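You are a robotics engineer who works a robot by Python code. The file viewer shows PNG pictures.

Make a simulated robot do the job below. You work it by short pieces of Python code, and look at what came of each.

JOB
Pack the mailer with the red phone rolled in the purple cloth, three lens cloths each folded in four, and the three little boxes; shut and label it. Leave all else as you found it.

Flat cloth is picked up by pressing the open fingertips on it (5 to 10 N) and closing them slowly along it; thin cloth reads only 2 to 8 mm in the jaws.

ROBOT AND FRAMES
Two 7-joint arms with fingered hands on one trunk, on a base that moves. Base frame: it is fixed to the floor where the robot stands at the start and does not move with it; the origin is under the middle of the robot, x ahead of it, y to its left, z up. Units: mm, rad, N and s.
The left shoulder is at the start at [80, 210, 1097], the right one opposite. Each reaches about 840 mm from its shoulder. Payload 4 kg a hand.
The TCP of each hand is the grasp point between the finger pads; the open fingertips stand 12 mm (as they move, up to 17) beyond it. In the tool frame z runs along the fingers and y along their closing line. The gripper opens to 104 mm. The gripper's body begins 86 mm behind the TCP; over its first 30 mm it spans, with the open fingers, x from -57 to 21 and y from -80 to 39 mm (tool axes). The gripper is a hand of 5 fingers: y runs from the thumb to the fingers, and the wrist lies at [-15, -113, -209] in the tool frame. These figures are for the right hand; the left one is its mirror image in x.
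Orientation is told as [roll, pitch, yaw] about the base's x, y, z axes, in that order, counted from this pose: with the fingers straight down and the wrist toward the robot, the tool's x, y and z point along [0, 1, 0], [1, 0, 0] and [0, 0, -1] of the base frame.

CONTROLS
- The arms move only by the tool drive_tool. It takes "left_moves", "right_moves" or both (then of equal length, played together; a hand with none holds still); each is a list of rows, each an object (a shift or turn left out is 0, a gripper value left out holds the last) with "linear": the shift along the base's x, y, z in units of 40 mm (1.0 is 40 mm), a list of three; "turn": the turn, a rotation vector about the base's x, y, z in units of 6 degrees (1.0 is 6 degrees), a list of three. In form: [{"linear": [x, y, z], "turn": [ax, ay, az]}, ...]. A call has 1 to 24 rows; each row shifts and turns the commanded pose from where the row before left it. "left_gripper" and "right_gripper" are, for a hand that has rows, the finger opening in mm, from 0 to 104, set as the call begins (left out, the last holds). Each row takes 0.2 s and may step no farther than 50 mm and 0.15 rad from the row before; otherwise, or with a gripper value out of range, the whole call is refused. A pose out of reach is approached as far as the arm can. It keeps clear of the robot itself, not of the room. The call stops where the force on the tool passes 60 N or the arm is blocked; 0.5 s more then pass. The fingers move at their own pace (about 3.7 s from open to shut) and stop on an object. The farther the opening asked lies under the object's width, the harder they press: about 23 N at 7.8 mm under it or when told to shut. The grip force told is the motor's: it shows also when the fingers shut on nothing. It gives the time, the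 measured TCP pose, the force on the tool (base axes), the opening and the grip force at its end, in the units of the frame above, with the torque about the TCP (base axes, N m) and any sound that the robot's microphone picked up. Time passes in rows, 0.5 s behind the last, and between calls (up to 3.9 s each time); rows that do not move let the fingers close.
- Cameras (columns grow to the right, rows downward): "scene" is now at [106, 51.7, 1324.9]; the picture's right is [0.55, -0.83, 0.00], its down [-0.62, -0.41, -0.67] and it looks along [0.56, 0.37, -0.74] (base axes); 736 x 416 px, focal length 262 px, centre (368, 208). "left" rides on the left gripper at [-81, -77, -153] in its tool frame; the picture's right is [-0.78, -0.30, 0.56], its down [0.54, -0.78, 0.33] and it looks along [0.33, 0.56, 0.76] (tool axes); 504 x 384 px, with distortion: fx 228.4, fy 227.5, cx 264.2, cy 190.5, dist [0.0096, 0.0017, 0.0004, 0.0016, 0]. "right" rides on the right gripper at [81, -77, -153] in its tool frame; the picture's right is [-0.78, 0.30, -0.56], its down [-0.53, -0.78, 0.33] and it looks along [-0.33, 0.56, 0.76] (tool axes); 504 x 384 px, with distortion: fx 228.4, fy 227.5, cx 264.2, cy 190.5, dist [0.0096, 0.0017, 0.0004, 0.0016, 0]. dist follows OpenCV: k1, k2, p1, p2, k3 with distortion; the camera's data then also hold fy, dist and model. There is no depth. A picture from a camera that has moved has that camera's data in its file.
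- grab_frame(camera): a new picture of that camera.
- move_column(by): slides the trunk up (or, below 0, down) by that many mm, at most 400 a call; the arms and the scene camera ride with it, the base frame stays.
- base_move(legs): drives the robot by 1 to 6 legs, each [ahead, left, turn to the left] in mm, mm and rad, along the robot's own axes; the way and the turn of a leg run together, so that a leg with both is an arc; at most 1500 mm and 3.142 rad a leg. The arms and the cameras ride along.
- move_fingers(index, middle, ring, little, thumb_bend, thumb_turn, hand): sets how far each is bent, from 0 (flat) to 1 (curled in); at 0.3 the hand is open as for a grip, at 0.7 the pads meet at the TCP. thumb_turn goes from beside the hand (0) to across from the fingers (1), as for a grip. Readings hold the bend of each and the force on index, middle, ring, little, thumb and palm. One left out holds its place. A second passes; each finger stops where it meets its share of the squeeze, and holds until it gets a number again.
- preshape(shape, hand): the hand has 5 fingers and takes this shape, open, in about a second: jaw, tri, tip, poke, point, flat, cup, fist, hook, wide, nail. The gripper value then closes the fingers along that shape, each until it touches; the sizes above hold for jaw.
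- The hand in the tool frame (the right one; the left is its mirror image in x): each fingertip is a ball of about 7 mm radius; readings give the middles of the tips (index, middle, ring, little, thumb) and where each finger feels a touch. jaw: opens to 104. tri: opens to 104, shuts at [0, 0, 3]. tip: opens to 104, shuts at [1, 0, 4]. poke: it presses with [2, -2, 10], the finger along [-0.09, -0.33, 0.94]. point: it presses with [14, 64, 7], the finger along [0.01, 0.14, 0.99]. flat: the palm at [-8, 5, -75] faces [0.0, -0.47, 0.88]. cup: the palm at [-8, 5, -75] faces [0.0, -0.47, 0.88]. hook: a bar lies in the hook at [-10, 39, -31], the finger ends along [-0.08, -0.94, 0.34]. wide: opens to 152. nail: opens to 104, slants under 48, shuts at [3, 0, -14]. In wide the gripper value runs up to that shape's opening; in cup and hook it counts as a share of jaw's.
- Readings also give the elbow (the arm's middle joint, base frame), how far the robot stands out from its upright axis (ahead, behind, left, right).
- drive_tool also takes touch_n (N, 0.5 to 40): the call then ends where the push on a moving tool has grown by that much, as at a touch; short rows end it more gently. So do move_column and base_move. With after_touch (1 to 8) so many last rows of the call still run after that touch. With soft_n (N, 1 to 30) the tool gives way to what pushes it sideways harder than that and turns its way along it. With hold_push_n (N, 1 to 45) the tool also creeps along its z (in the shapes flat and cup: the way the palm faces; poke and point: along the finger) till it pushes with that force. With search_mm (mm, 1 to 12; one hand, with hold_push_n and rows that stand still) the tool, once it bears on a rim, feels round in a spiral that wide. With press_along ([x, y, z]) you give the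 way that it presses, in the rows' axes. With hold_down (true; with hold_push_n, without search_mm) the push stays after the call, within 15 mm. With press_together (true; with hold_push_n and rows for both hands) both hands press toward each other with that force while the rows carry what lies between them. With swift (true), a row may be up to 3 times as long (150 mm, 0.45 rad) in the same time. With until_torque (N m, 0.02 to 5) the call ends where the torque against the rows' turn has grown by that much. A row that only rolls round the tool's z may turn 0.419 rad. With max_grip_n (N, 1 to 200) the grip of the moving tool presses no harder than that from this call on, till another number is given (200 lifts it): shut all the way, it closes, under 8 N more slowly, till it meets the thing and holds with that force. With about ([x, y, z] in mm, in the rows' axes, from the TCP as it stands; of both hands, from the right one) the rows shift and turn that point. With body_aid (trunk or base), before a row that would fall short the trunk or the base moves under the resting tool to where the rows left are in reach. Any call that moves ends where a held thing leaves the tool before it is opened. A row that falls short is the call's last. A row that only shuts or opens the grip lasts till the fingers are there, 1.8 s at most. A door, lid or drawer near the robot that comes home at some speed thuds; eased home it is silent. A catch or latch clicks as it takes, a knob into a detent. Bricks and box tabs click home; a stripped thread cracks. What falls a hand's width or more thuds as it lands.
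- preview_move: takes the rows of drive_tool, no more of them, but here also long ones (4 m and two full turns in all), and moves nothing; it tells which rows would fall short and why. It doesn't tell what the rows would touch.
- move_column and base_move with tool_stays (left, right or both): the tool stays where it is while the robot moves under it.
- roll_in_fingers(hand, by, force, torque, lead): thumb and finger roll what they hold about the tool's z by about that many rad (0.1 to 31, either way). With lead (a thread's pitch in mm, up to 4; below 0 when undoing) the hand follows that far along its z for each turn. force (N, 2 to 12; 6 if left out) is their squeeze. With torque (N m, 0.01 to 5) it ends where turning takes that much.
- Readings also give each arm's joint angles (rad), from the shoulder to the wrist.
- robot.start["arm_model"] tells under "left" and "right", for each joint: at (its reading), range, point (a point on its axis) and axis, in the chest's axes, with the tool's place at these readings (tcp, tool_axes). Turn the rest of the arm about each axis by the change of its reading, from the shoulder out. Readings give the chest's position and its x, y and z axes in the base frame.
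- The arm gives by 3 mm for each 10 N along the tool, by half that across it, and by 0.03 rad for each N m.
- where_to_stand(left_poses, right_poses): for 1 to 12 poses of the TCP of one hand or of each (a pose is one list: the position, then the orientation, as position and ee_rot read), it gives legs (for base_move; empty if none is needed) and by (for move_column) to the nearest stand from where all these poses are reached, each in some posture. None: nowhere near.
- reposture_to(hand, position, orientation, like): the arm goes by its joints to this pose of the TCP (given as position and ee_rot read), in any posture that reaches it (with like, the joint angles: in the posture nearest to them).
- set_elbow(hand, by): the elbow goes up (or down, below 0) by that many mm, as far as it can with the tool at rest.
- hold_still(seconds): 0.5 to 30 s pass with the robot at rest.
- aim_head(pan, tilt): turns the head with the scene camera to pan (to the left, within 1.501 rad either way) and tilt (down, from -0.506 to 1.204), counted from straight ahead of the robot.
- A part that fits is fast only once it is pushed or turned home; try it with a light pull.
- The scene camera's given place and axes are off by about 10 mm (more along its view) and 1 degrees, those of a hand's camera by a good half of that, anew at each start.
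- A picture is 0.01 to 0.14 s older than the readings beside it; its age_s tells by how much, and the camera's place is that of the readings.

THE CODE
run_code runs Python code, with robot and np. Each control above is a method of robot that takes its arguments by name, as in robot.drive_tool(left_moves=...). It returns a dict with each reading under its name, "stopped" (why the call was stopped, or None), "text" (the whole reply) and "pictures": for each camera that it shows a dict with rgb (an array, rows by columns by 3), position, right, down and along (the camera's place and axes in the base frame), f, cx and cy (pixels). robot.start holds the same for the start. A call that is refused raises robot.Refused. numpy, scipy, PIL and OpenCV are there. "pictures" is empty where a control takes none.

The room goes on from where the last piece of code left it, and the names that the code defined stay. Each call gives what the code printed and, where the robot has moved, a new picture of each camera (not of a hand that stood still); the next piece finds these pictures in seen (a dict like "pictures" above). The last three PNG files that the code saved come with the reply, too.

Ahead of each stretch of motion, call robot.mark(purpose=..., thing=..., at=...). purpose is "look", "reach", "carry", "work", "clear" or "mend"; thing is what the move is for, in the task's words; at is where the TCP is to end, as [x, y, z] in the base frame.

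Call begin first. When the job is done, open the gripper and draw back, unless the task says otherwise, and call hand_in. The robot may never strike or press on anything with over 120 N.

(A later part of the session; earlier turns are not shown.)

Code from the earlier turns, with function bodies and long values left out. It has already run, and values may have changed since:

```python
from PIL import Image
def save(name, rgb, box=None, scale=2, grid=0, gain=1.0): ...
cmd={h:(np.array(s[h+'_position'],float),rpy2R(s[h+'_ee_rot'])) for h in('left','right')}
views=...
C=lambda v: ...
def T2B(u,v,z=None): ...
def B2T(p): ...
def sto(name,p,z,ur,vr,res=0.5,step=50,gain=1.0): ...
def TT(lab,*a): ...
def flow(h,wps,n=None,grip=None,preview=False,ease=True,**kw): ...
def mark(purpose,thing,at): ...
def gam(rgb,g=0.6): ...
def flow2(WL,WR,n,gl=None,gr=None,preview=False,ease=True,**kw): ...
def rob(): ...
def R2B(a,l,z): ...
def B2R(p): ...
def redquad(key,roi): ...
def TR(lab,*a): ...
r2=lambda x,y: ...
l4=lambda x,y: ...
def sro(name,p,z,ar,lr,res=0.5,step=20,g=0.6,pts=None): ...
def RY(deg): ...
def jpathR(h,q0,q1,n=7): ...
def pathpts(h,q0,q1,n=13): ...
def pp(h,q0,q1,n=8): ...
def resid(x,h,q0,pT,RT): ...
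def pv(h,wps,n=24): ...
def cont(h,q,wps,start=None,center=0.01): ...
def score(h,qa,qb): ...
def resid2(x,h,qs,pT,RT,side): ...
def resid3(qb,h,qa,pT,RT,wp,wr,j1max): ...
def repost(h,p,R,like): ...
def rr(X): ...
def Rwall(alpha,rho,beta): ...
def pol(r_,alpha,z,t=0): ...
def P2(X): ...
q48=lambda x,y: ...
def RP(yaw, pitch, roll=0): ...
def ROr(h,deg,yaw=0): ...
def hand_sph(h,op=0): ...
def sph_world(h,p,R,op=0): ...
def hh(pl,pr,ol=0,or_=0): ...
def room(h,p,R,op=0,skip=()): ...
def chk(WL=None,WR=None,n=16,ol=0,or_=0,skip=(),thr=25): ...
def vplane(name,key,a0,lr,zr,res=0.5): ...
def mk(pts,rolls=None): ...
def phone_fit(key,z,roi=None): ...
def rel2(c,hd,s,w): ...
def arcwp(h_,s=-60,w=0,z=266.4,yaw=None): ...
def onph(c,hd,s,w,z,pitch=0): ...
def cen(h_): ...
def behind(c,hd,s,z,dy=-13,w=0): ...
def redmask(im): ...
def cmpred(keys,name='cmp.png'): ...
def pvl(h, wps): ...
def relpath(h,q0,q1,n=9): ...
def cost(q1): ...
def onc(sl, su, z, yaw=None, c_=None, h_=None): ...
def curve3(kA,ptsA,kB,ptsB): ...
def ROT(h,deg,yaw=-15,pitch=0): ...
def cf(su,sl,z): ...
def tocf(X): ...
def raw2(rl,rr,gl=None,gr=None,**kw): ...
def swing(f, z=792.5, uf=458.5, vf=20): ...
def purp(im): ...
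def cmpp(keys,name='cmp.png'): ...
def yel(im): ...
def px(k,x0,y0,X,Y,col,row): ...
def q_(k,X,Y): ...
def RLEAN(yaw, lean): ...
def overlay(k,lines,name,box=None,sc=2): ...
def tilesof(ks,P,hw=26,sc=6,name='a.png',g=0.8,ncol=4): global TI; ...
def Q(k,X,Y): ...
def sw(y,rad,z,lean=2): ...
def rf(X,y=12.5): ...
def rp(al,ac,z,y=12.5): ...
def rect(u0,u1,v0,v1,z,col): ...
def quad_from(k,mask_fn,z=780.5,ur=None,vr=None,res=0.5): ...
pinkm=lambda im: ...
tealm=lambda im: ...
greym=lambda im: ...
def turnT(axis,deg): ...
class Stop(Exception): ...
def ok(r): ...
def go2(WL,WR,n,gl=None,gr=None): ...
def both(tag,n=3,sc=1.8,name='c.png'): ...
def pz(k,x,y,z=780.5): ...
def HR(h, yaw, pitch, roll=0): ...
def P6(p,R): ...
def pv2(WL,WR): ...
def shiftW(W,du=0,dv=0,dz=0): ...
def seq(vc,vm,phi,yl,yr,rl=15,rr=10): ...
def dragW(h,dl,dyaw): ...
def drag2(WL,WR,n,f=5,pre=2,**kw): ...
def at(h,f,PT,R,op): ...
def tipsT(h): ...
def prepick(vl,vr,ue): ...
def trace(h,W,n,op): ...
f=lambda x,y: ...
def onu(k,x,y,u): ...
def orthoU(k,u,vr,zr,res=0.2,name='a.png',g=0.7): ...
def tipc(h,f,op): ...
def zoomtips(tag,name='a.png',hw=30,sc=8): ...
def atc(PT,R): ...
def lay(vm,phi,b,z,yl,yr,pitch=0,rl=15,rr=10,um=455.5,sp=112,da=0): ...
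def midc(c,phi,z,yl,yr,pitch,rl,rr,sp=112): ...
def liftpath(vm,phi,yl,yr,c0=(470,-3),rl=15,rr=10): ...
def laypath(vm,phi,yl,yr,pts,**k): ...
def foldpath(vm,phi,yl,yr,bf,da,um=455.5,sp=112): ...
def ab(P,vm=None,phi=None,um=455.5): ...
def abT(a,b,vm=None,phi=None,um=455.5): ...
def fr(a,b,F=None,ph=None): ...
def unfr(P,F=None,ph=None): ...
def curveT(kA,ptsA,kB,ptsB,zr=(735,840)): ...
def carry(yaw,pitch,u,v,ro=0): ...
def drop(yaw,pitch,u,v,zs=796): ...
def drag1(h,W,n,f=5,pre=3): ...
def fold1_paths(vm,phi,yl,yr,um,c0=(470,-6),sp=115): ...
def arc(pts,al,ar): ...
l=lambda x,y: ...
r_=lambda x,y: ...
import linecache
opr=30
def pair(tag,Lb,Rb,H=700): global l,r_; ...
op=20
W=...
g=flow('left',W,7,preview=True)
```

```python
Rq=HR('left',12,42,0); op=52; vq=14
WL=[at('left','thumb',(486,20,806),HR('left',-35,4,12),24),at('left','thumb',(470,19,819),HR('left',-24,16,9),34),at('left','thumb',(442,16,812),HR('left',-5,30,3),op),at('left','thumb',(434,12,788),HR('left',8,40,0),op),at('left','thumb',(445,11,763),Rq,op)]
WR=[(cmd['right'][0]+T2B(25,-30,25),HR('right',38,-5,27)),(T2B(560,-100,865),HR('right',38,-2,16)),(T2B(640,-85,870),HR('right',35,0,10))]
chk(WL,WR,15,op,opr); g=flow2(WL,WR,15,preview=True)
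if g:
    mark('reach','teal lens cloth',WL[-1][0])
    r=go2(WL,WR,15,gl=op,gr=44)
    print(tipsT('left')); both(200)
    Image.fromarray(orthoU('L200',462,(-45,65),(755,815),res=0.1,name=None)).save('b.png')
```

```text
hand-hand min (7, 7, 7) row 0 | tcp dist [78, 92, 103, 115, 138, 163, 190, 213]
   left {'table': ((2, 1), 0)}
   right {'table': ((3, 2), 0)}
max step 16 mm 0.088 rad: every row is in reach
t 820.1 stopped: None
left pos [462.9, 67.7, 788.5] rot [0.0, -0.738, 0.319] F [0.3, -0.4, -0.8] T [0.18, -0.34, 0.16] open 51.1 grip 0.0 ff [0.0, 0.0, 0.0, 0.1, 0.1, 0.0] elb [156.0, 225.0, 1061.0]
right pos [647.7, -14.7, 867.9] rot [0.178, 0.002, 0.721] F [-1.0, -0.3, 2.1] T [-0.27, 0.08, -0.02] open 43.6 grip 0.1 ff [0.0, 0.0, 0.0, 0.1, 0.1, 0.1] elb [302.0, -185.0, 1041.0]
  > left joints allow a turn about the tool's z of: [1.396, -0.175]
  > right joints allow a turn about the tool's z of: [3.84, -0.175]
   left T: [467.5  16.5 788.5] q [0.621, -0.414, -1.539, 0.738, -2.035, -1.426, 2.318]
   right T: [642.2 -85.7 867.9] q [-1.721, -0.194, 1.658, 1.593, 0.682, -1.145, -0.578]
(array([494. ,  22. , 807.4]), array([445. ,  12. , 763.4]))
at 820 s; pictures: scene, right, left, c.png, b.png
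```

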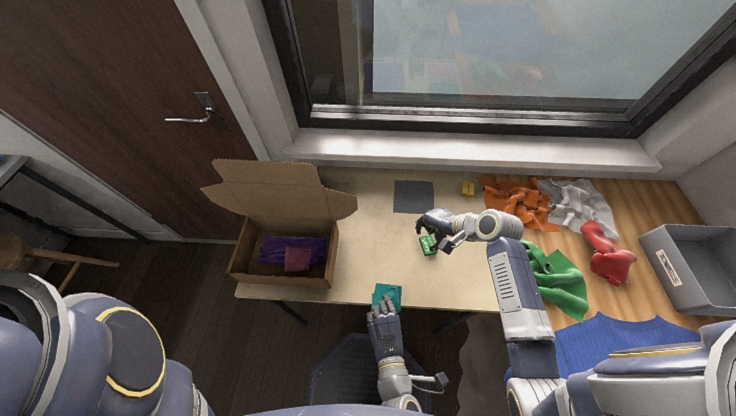

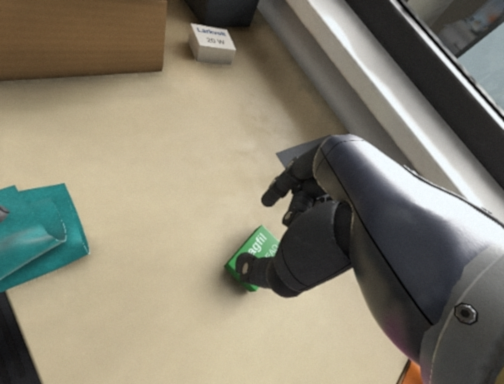

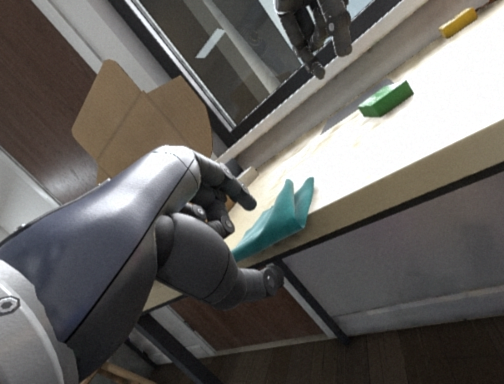

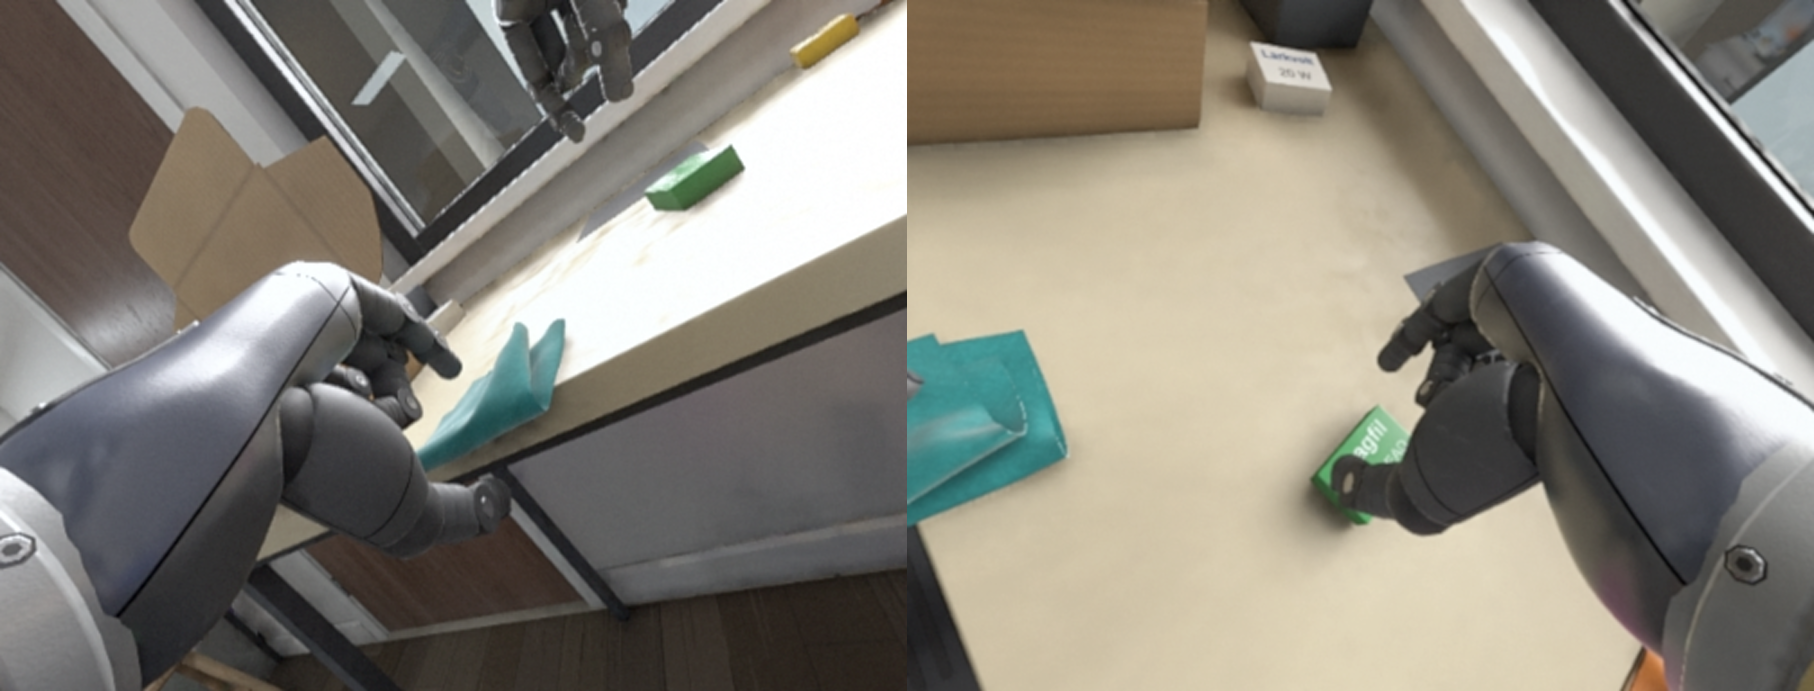

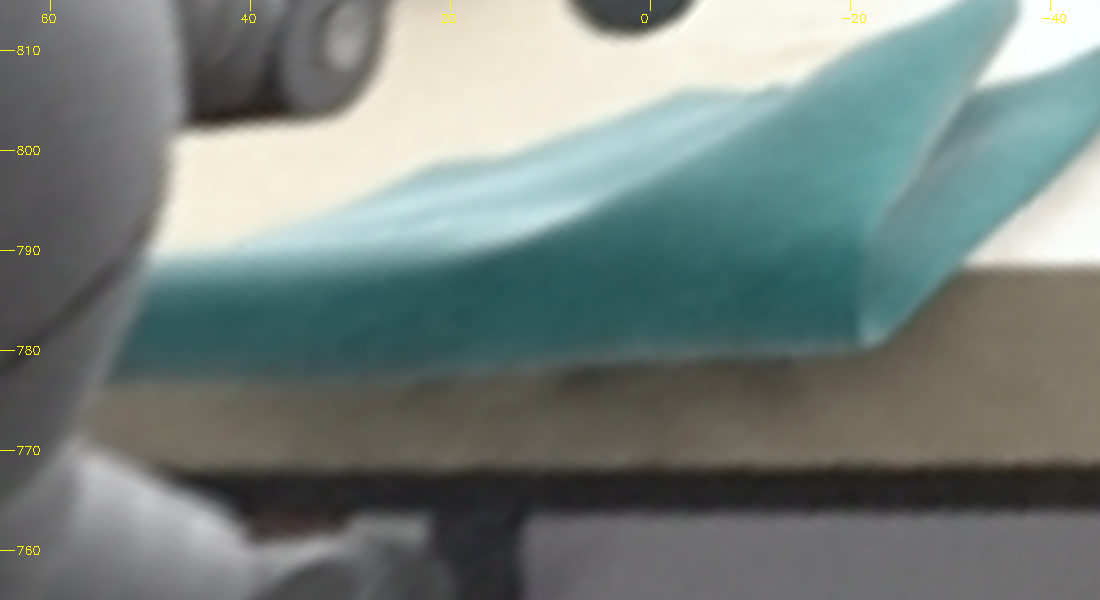

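```python
vq=11
W1=[at('left','thumb',P,Rq,52) for P in [(460,vq,764),(468.5,vq,767),(468.5,vq,775)]]
W2=[at('left','thumb',(468,vq,778),Rq,0)]
print(pvl('left',W1+W2))
mark('reach','teal lens cloth',W2[-1][0])
r=ok(flow('left',W1,5))
r=ok(flow('left',W2,11,grip=0,ease=False,max_grip_n=12)); print(tipsT('left'))
both(201); zoomtips(201,hw=45,sc=5)
```

```text
every row is in reach
t 821.6 stopped: None
left pos [485.6, 70.6, 799.8] rot [0.0, -0.735, 0.319] F [-0.4, -1.5, -0.5] T [0.11, -0.27, 0.05] open 51.1 grip 0.1 ff [0.0, 0.0, 0.0, 0.0, 0.0, 0.0] elb [159.0, 231.0, 1058.0]
  > left joints allow a turn about the tool's z of: [1.222, -0.349]
   T: [490.4  16.9 799.8] q [0.599, -0.391, -1.515, 0.827, -2.009, -1.372, 2.251]
t 824.3 stopped: None
left pos [467.8, 63.6, 788.0] rot [-0.003, -0.742, 0.323] F [-0.5, 0.0, 6.5] T [0.35, -0.39, 0.08] open 0.0 grip 12.0 ff [0.0, 0.1, 0.0, 0.0, 0.0, 0.1] elb [160.0, 218.0, 1061.0]
  > left joints allow a turn about the tool's z of: [1.396, -0.175]
   T: [472.   11.9 788. ] q [0.682, -0.417, -1.578, 0.71, -2.053, -1.422, 2.327]
(array([480.7,  12.6, 789.3]), array([468.1,  12.7, 779.4]))
at 824 s; pictures: scene, left, c.png, a.png
```

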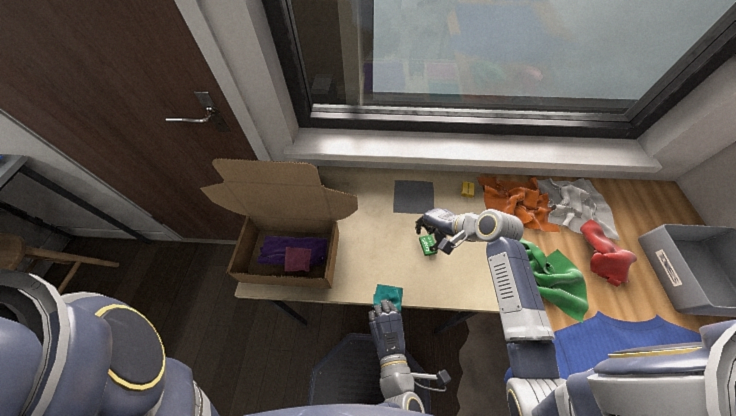

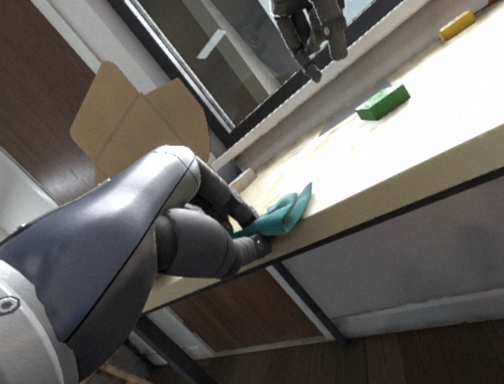

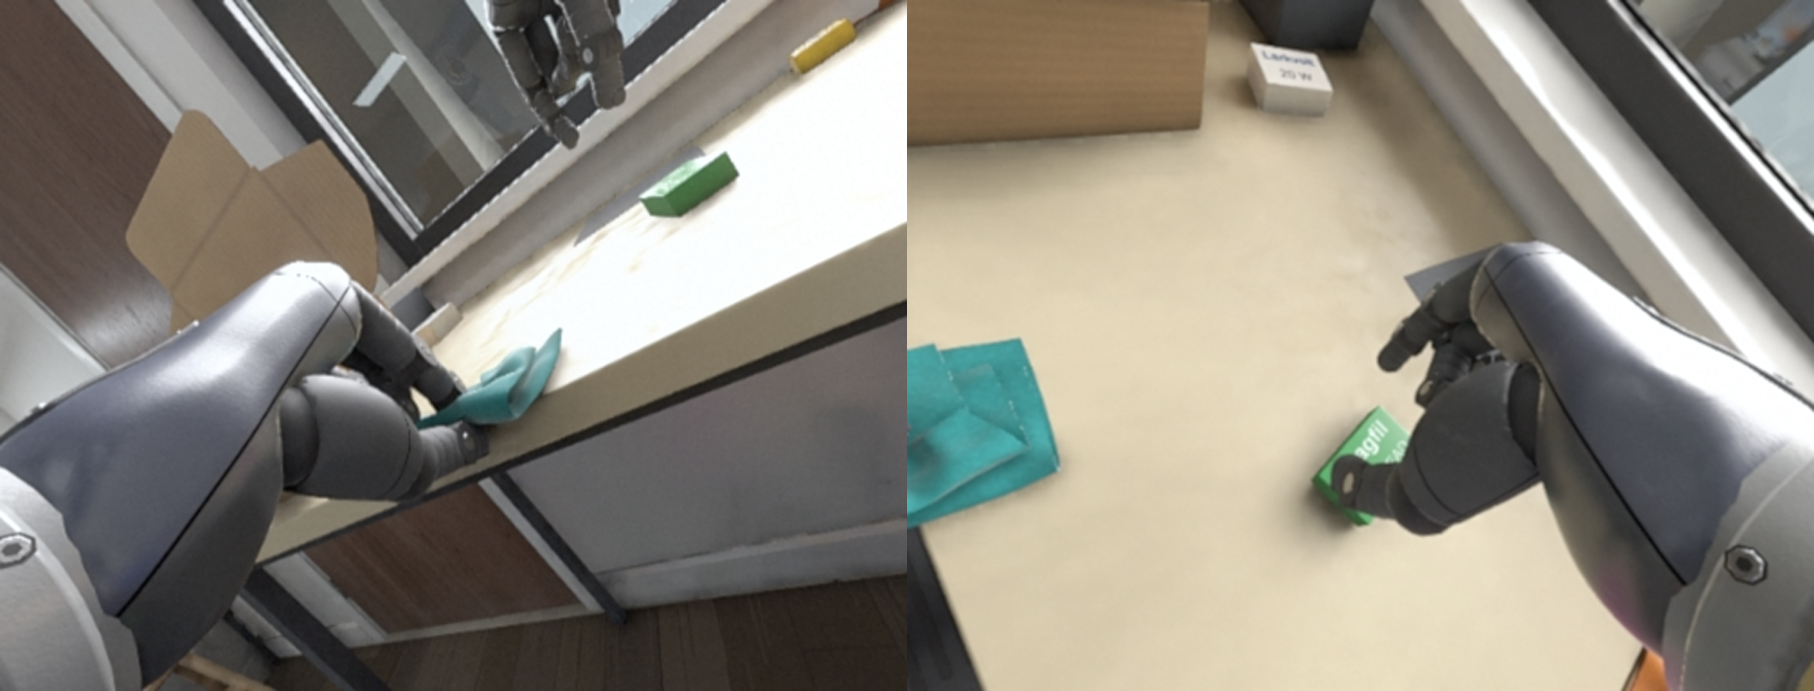

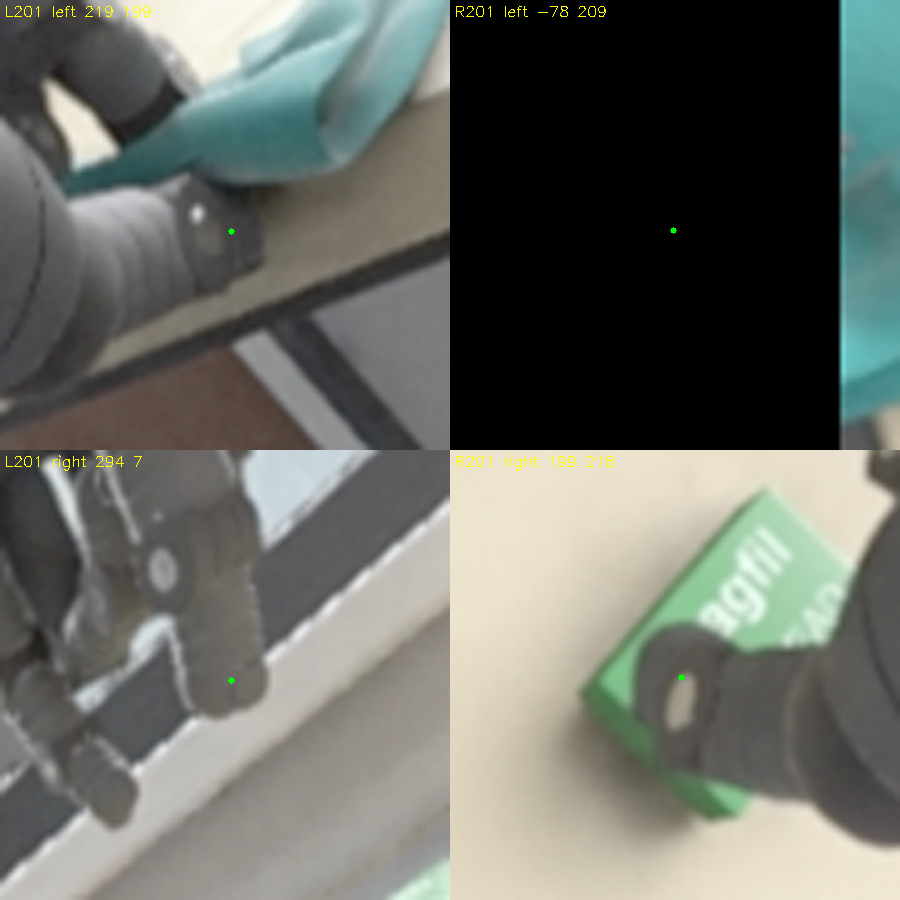

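```python
d=np.array([np.cos(np.radians(-80)),np.sin(np.radians(-80))]); c=np.array([609,295]); zs=803
CW=[atc((474,13,800),Rq),atc((490,24,855),HR('left',5,36))]
W=[atc((525,95,940),HR('left',-28,29)),atc((590,212,958),HR('left',-70,26)),atc((*(c+50*d),925),HR('left',-80,24)),atc((*(c+50*d),zs+70),HR('left',-80,24))]
DW=[atc((*(c+s*d),z),HR('left',-80,26+dp)) for s,z,dp in ((38,zs+56,-1),(16,zs+46,0),(-4,zs+34,1),(-14,zs+25,1))]
chk(CW+W+DW,None,30,0,44,skip=('table',)); print(pv('left',CW+W+DW))
mark('carry','teal lens cloth',DW[-1][0])
r=ok(flow('left',CW,7)); both(202)
```

```text
hand-hand min (100, 7, 25) row 6 | tcp dist [212, 198, 187, 191, 202, 217, 230, 245, 262, 281, 301, 323, 338, 333, 374, 399]
   left {'back': ((15, 3), 27), 'lid': ((3, 13), 24)}
   right {}
every row is in reach
t 826.3 stopped: None
left pos [482.1, 77.3, 858.4] rot [0.002, -0.634, 0.196] F [1.4, -0.1, 0.7] T [0.04, -0.12, 0.07] open 0.0 grip 11.9 ff [0.1, 0.0, 0.0, 0.1, 0.0, 0.0] elb [120.0, 289.0, 1069.0]
  > left joints allow a turn about the tool's z of: [0.873, -0.698]
   T: [487.7  23.9 858.4] q [0.03, -0.447, -1.049, 1.339, -1.85, -1.161, 1.922]
at 826 s; pictures: scene, left, c.png
```

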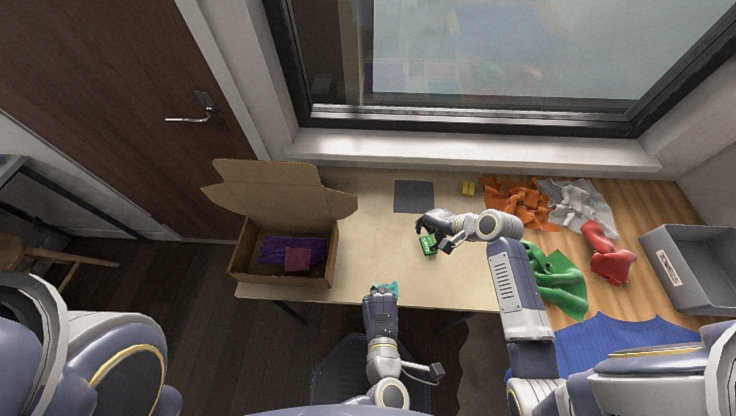

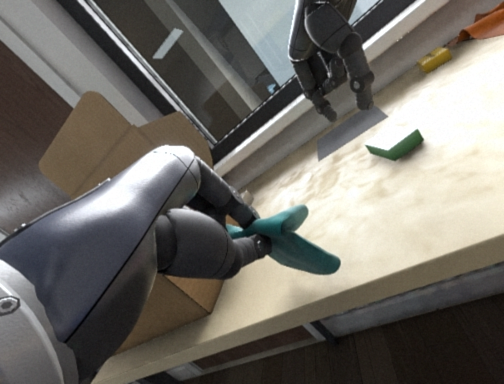

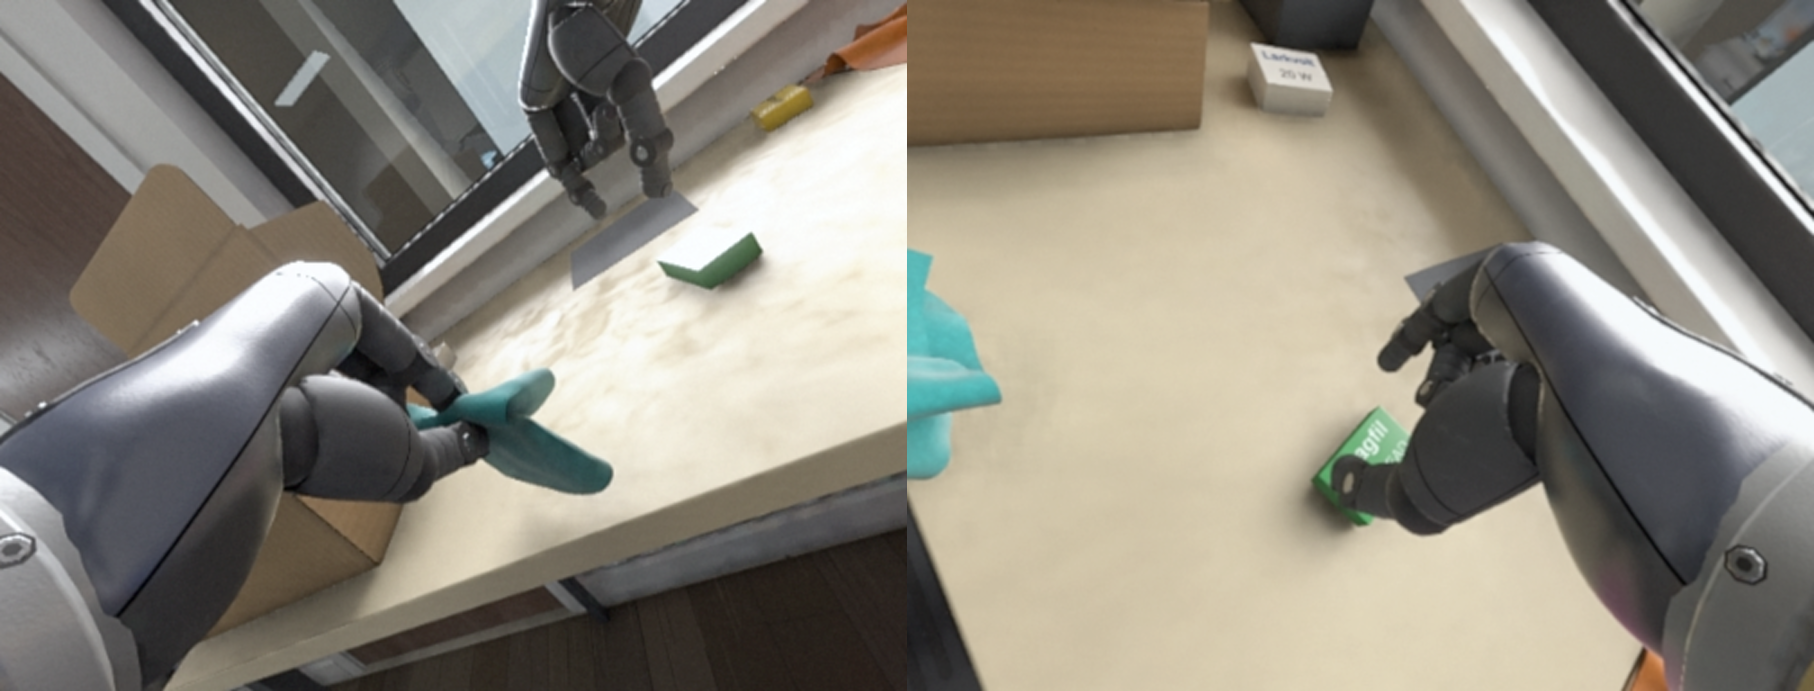

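```python
c=np.array([600,296]); zs=803
W=[atc((525,95,940),HR('left',-28,29)),atc((585,212,958),HR('left',-70,26)),atc((*(c+50*d),925),HR('left',-80,24)),atc((*(c+50*d),zs+70),HR('left',-80,24))]
DW=[atc((*(c+s*d),z),HR('left',-80,26+dp)) for s,z,dp in ((38,zs+56,-1),(16,zs+46,0),(-4,zs+34,1),(-14,zs+25,1))]
chk(W+DW,None,30,0,44,skip=('table',)); g=flow('left',W,18,preview=True)
if g:
    r=ok(flow('left',W,18)); both(203)
    save('b.png',gam(views['L203'][1]['rgb'],0.6),box=(200,170,420,384),scale=4)
```

```text
hand-hand min (102, 7, 25) row 4 | tcp dist [187, 190, 197, 207, 219, 231, 244, 259, 276, 293, 312, 334, 337, 339, 379, 401]
   left {'back': ((23, 3), 26), 'lid': ((12, 13), 23)}
   right {}
18 rows, max step 34 mm 0.099 rad: every row is in reach
t 831.1 stopped: None
left pos [577.5, 314.3, 877.4] rot [-0.003, -0.424, -1.278] F [-0.5, 1.2, 2.1] T [0.08, -0.18, 0.08] open 0.0 grip 12.1 ff [0.1, 0.0, 0.0, 0.1, 0.0, 0.0] elb [262.0, 523.0, 1144.0]
  > left joints allow a turn about the tool's z of: [0.175, -1.047]
   T: [608.5 249.  877.4] q [-1.778, -0.86, 1.253, 1.232, -0.997, 1.096, 1.286]
at 831 s; pictures: scene, left, c.png, b.png
```

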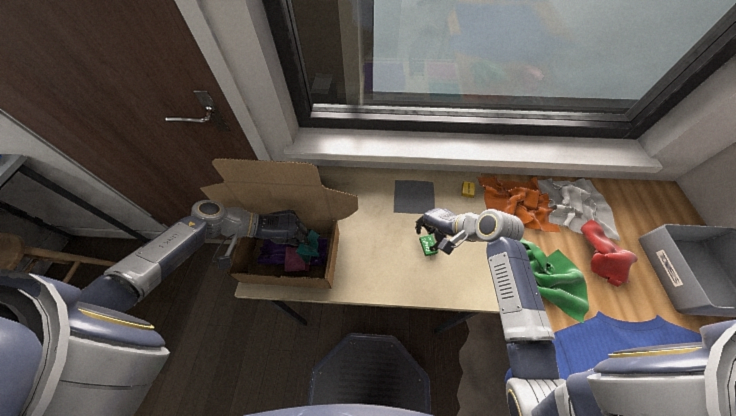

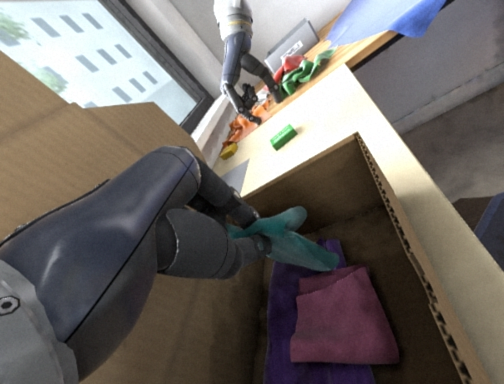

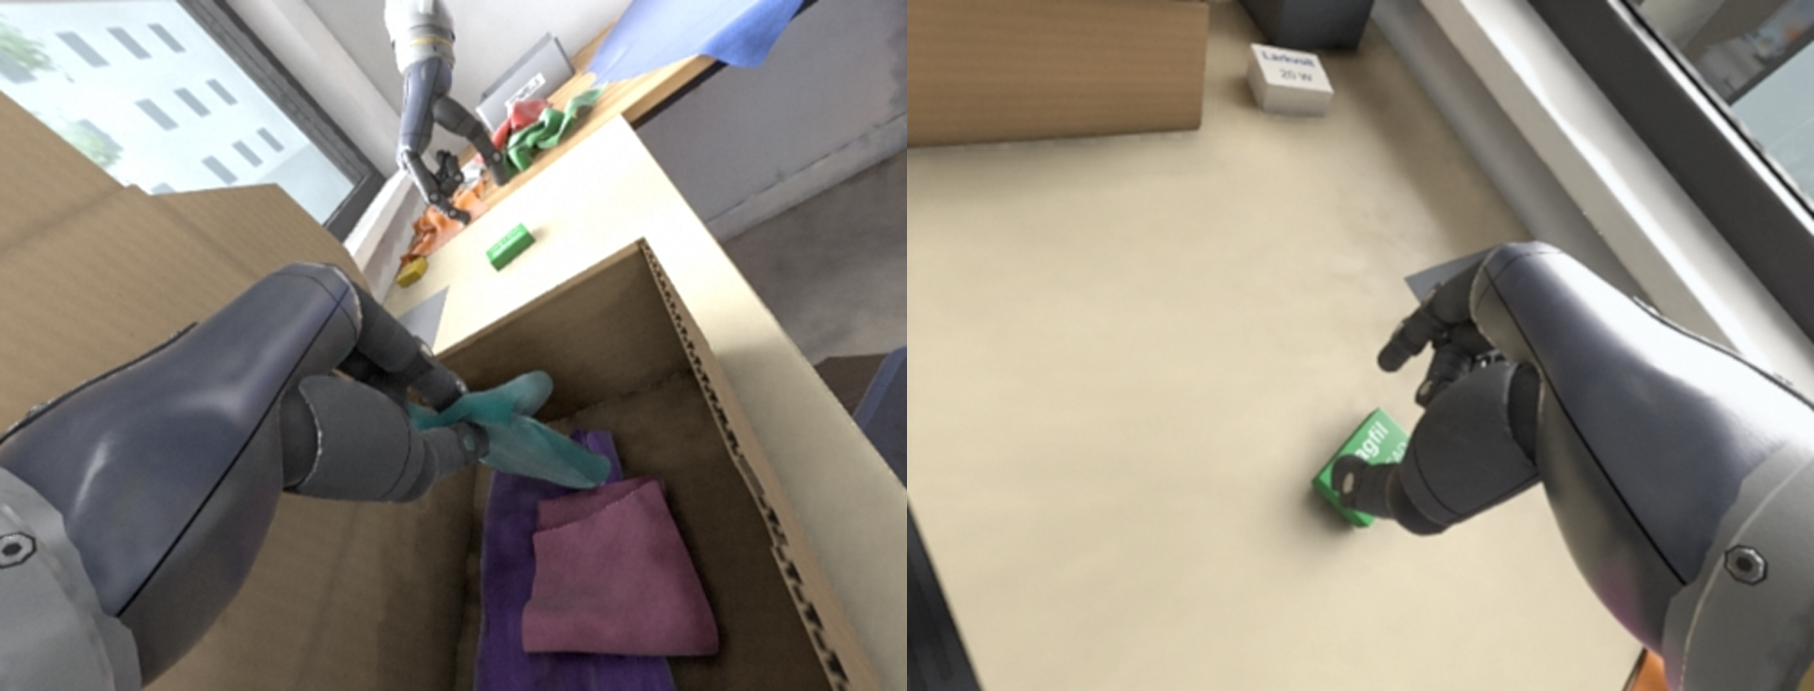

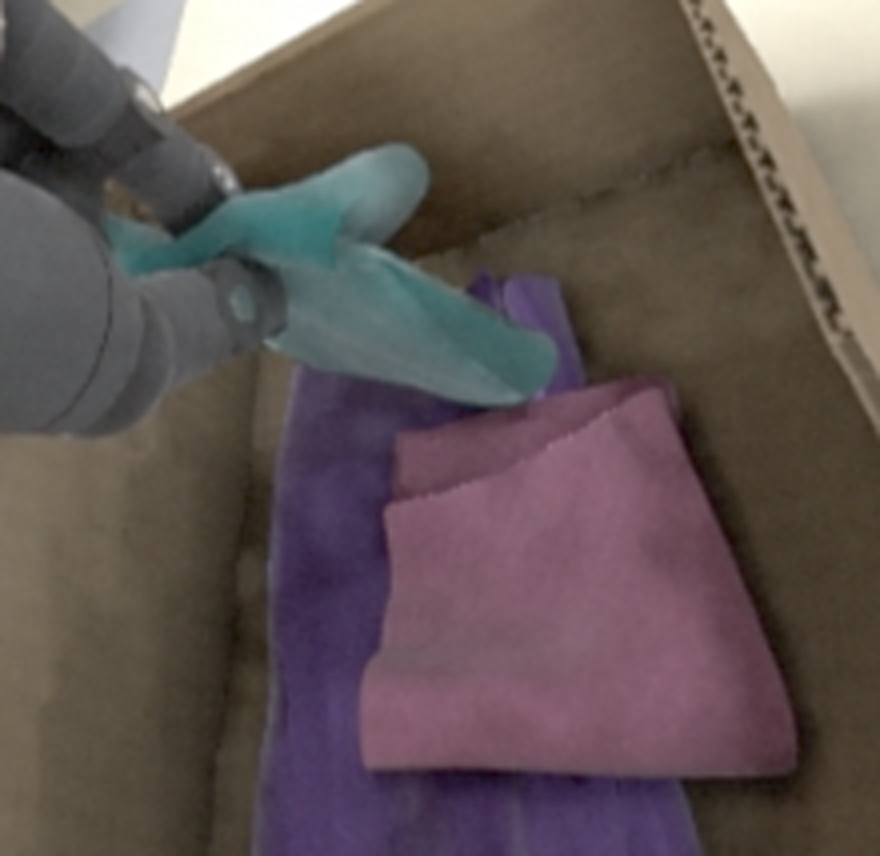

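```python
Xl=TT('lower tip',('L202',*f(608,478)),('R202',*f(938-907,472)))
Xu=TT('upper tip',('L202',*f(548,376)),('R202',*f(998-907,396)))
p2=atc((490,24,855),HR('left',5,36))
for X in (Xl,Xu):
    t=p2[1].T@(X-p2[0]); print(t.round(1), B2T(cmd['left'][0]+cmd['left'][1]@t))
for x,y in ((397,433),(385,503),(665,385),(795,770),(365,770)):
    print(pz('L203',200+(x+.5)/4-.5,170+(y+.5)/4-.5,801))
```

```text
lower tip [492.9  -9.5 792.1] [1.7, 1.7]
upper tip [525.5  -6.6 838.2] [1.1, 1.1]
[-33.6 -37.   54.6] [573.3 253.8 811.5]
[-33.6  16.6  36.6] [580.5 212.8 849.7]
[620.8 247.8 801. ]
[624.6 264.4 801. ]
[554.4 254.1 801. ]
[550.9 320.1 801. ]
[630.4 315.8 801. ]
at 831 s; pictures: none, as the robot has not moved
```

```python
DW=[atc((607,252,869),HR('left',-80,24)),atc((606,262,862),HR('left',-80,24)),atc((603,283,853),HR('left',-80,25)),atc((600,304,840),HR('left',-80,26)),atc((598,318,828),HR('left',-80,26))]
p,R=DW[-1]
chk(DW+[(p+T2B(-1,10,-4),R)],None,12,26,44,skip=('table',)); g=flow('left',DW,10,preview=True)
```

```text
hand-hand min (266, 9, 7) row 0 | tcp dist [335, 346, 362, 378, 394, 409, 419]
   left {'back': ((24, 3), 3), 'leftw': ((17, 21), 12), 'lid': ((12, 13), 0)}
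   right {}
10 rows, max step 10 mm 0.007 rad: every row is in reach
at 831 s; pictures: scene
```

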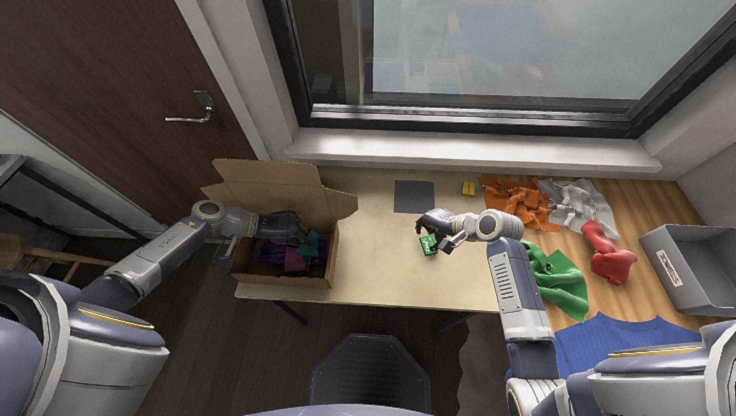

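```python
mark('carry','teal lens cloth',DW[-1][0])
r=ok(flow('left',DW,10)); both(204)
save('b.png',gam(views['L204'][1]['rgb'],0.6),box=(200,130,420,340),scale=4)
```

```text
t 833.7 stopped: None
left pos [559.0, 383.8, 832.0] rot [-0.002, -0.457, -1.283] F [-0.1, -0.1, -0.6] T [-0.19, -0.14, -0.01] open 0.0 grip 11.9 ff [0.1, 0.0, 0.0, 0.0, 0.0, 0.0] elb [273.0, 517.0, 1136.0]
  > left joints allow a turn about the tool's z of: [0.0, -1.571]
   T: [597.7 320.1 832. ] q [-1.829, -0.833, 1.316, 0.866, -0.899, 1.316, 1.004]
at 834 s; pictures: scene, left, c.png, b.png
```

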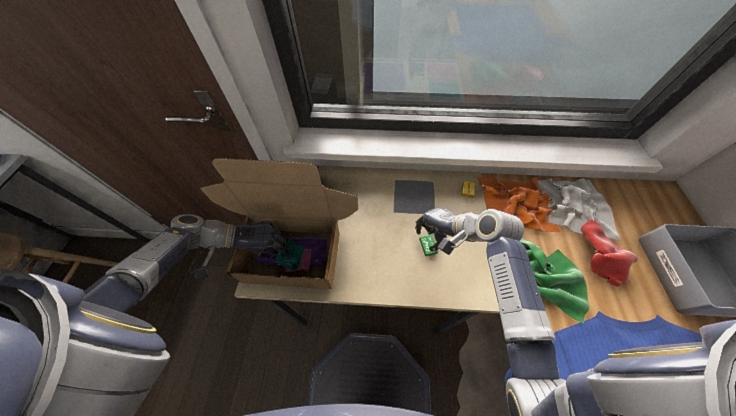

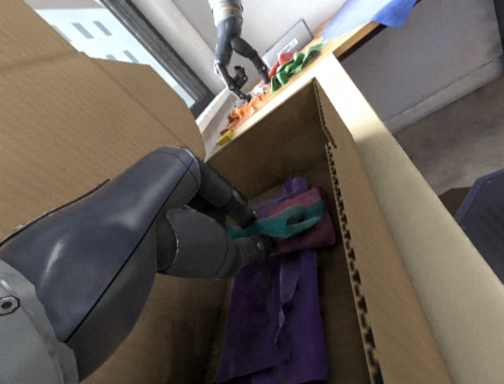

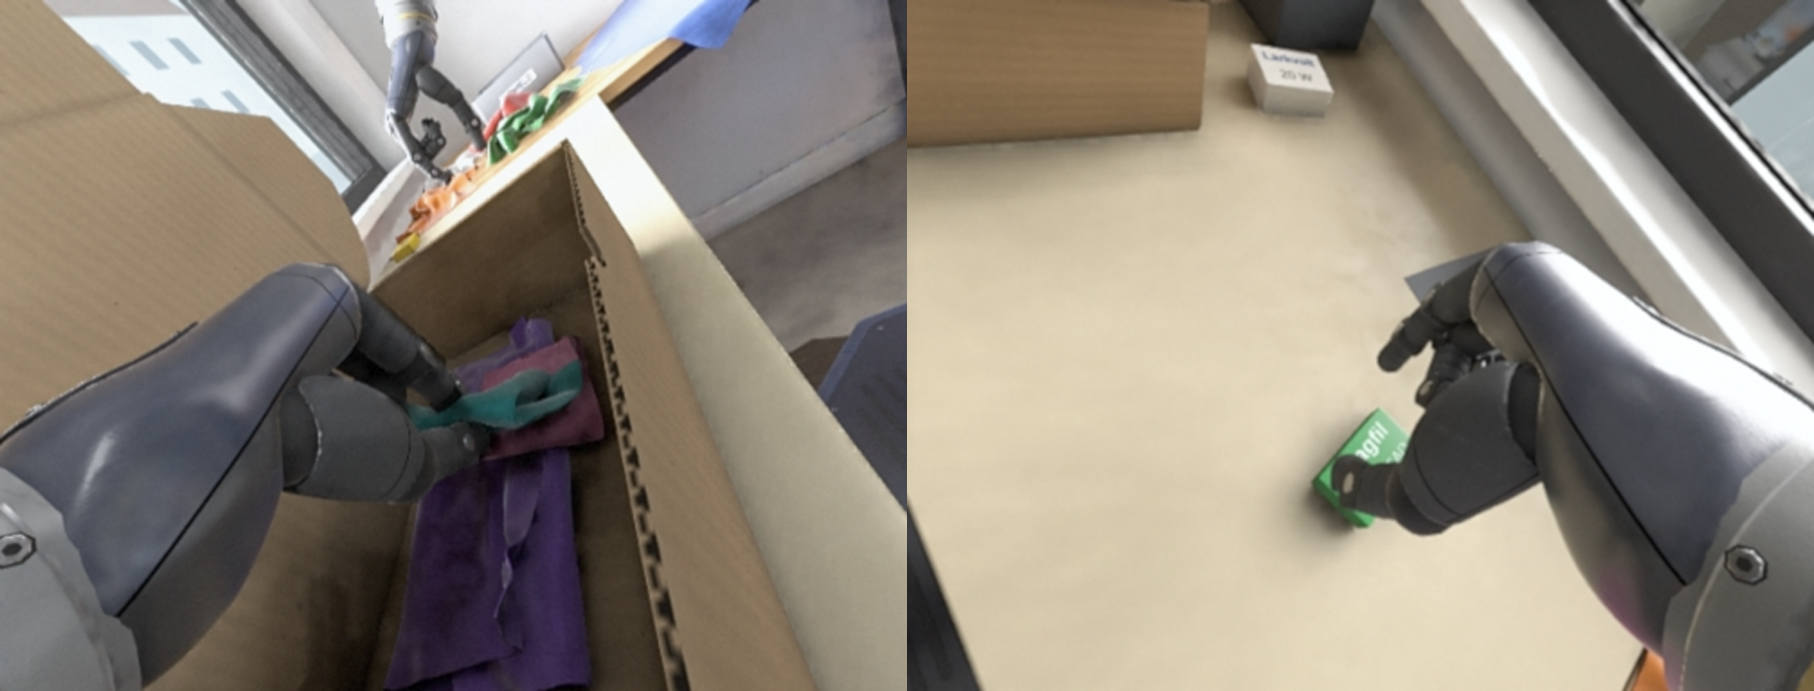

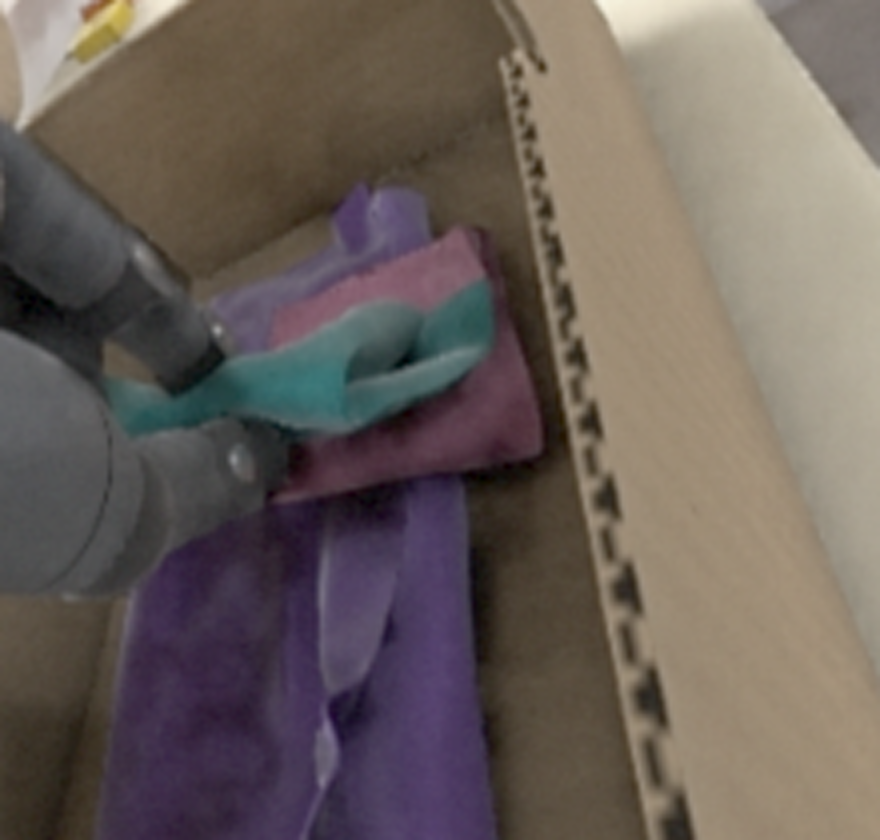

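```python
p,R=cmd['left']
mark('clear','teal lens cloth',p+T2B(-8,0,105))
W0=[(p+T2B(0,3,-7),R),(p+T2B(-1,12,-8),R)]
W=[(p+T2B(-2,13,22),R),(p+T2B(-8,-4,100),HR('left',-72,22))]
chk(W0+W,None,12,26,44,skip=('table',))
r=ok(flow('left',W0,4,grip=26))
r=ok(flow('left',W,7))
both(205); save('a.png',gam(views['S205'][1]['rgb'],0.6),box=(215,205,355,300),scale=7)
save('b.png',gam(views['L205'][1]['rgb'],0.6),box=(220,200,420,384),scale=5)
```

```text
hand-hand min (337, 7, 25) row 12 | tcp dist [409, 422, 421, 419, 416, 412, 408]
   left {'leftw': ((14, 21), 3), 'lid': ((23, 13), 0)}
   right {}
t 834.8 stopped: None
left pos [556.3, 395.4, 824.1] rot [-0.004, -0.457, -1.285] F [-0.4, 0.6, -0.1] T [-0.11, -0.25, -0.07] open 25.2 grip 0.0 ff [0.1, 0.1, 0.1, 0.1, 0.0, 0.0] elb [277.0, 512.0, 1132.0]
  > left joints allow a turn about the tool's z of: [0.0, -1.571]
   T: [596.3 332.  824.1] q [-1.854, -0.813, 1.367, 0.785, -0.923, 1.363, 0.965]
t 836.7 stopped: None
left pos [551.4, 379.2, 931.8] rot [-0.002, -0.393, -1.141] F [1.0, 0.1, 1.4] T [0.26, 0.04, -0.2] open 25.2 grip 0.0 ff [0.1, 0.0, 0.1, 0.0, 0.0, 0.0] elb [198.0, 530.0, 1163.0]
  > left joints allow a turn about the tool's z of: [0.698, -0.873]
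   T: [589.7 316.4 931.8] q [-1.511, -0.941, 1.297, 1.419, -1.075, 1.168, 1.436]
at 837 s; pictures: scene, left, c.png, a.png, b.png
```

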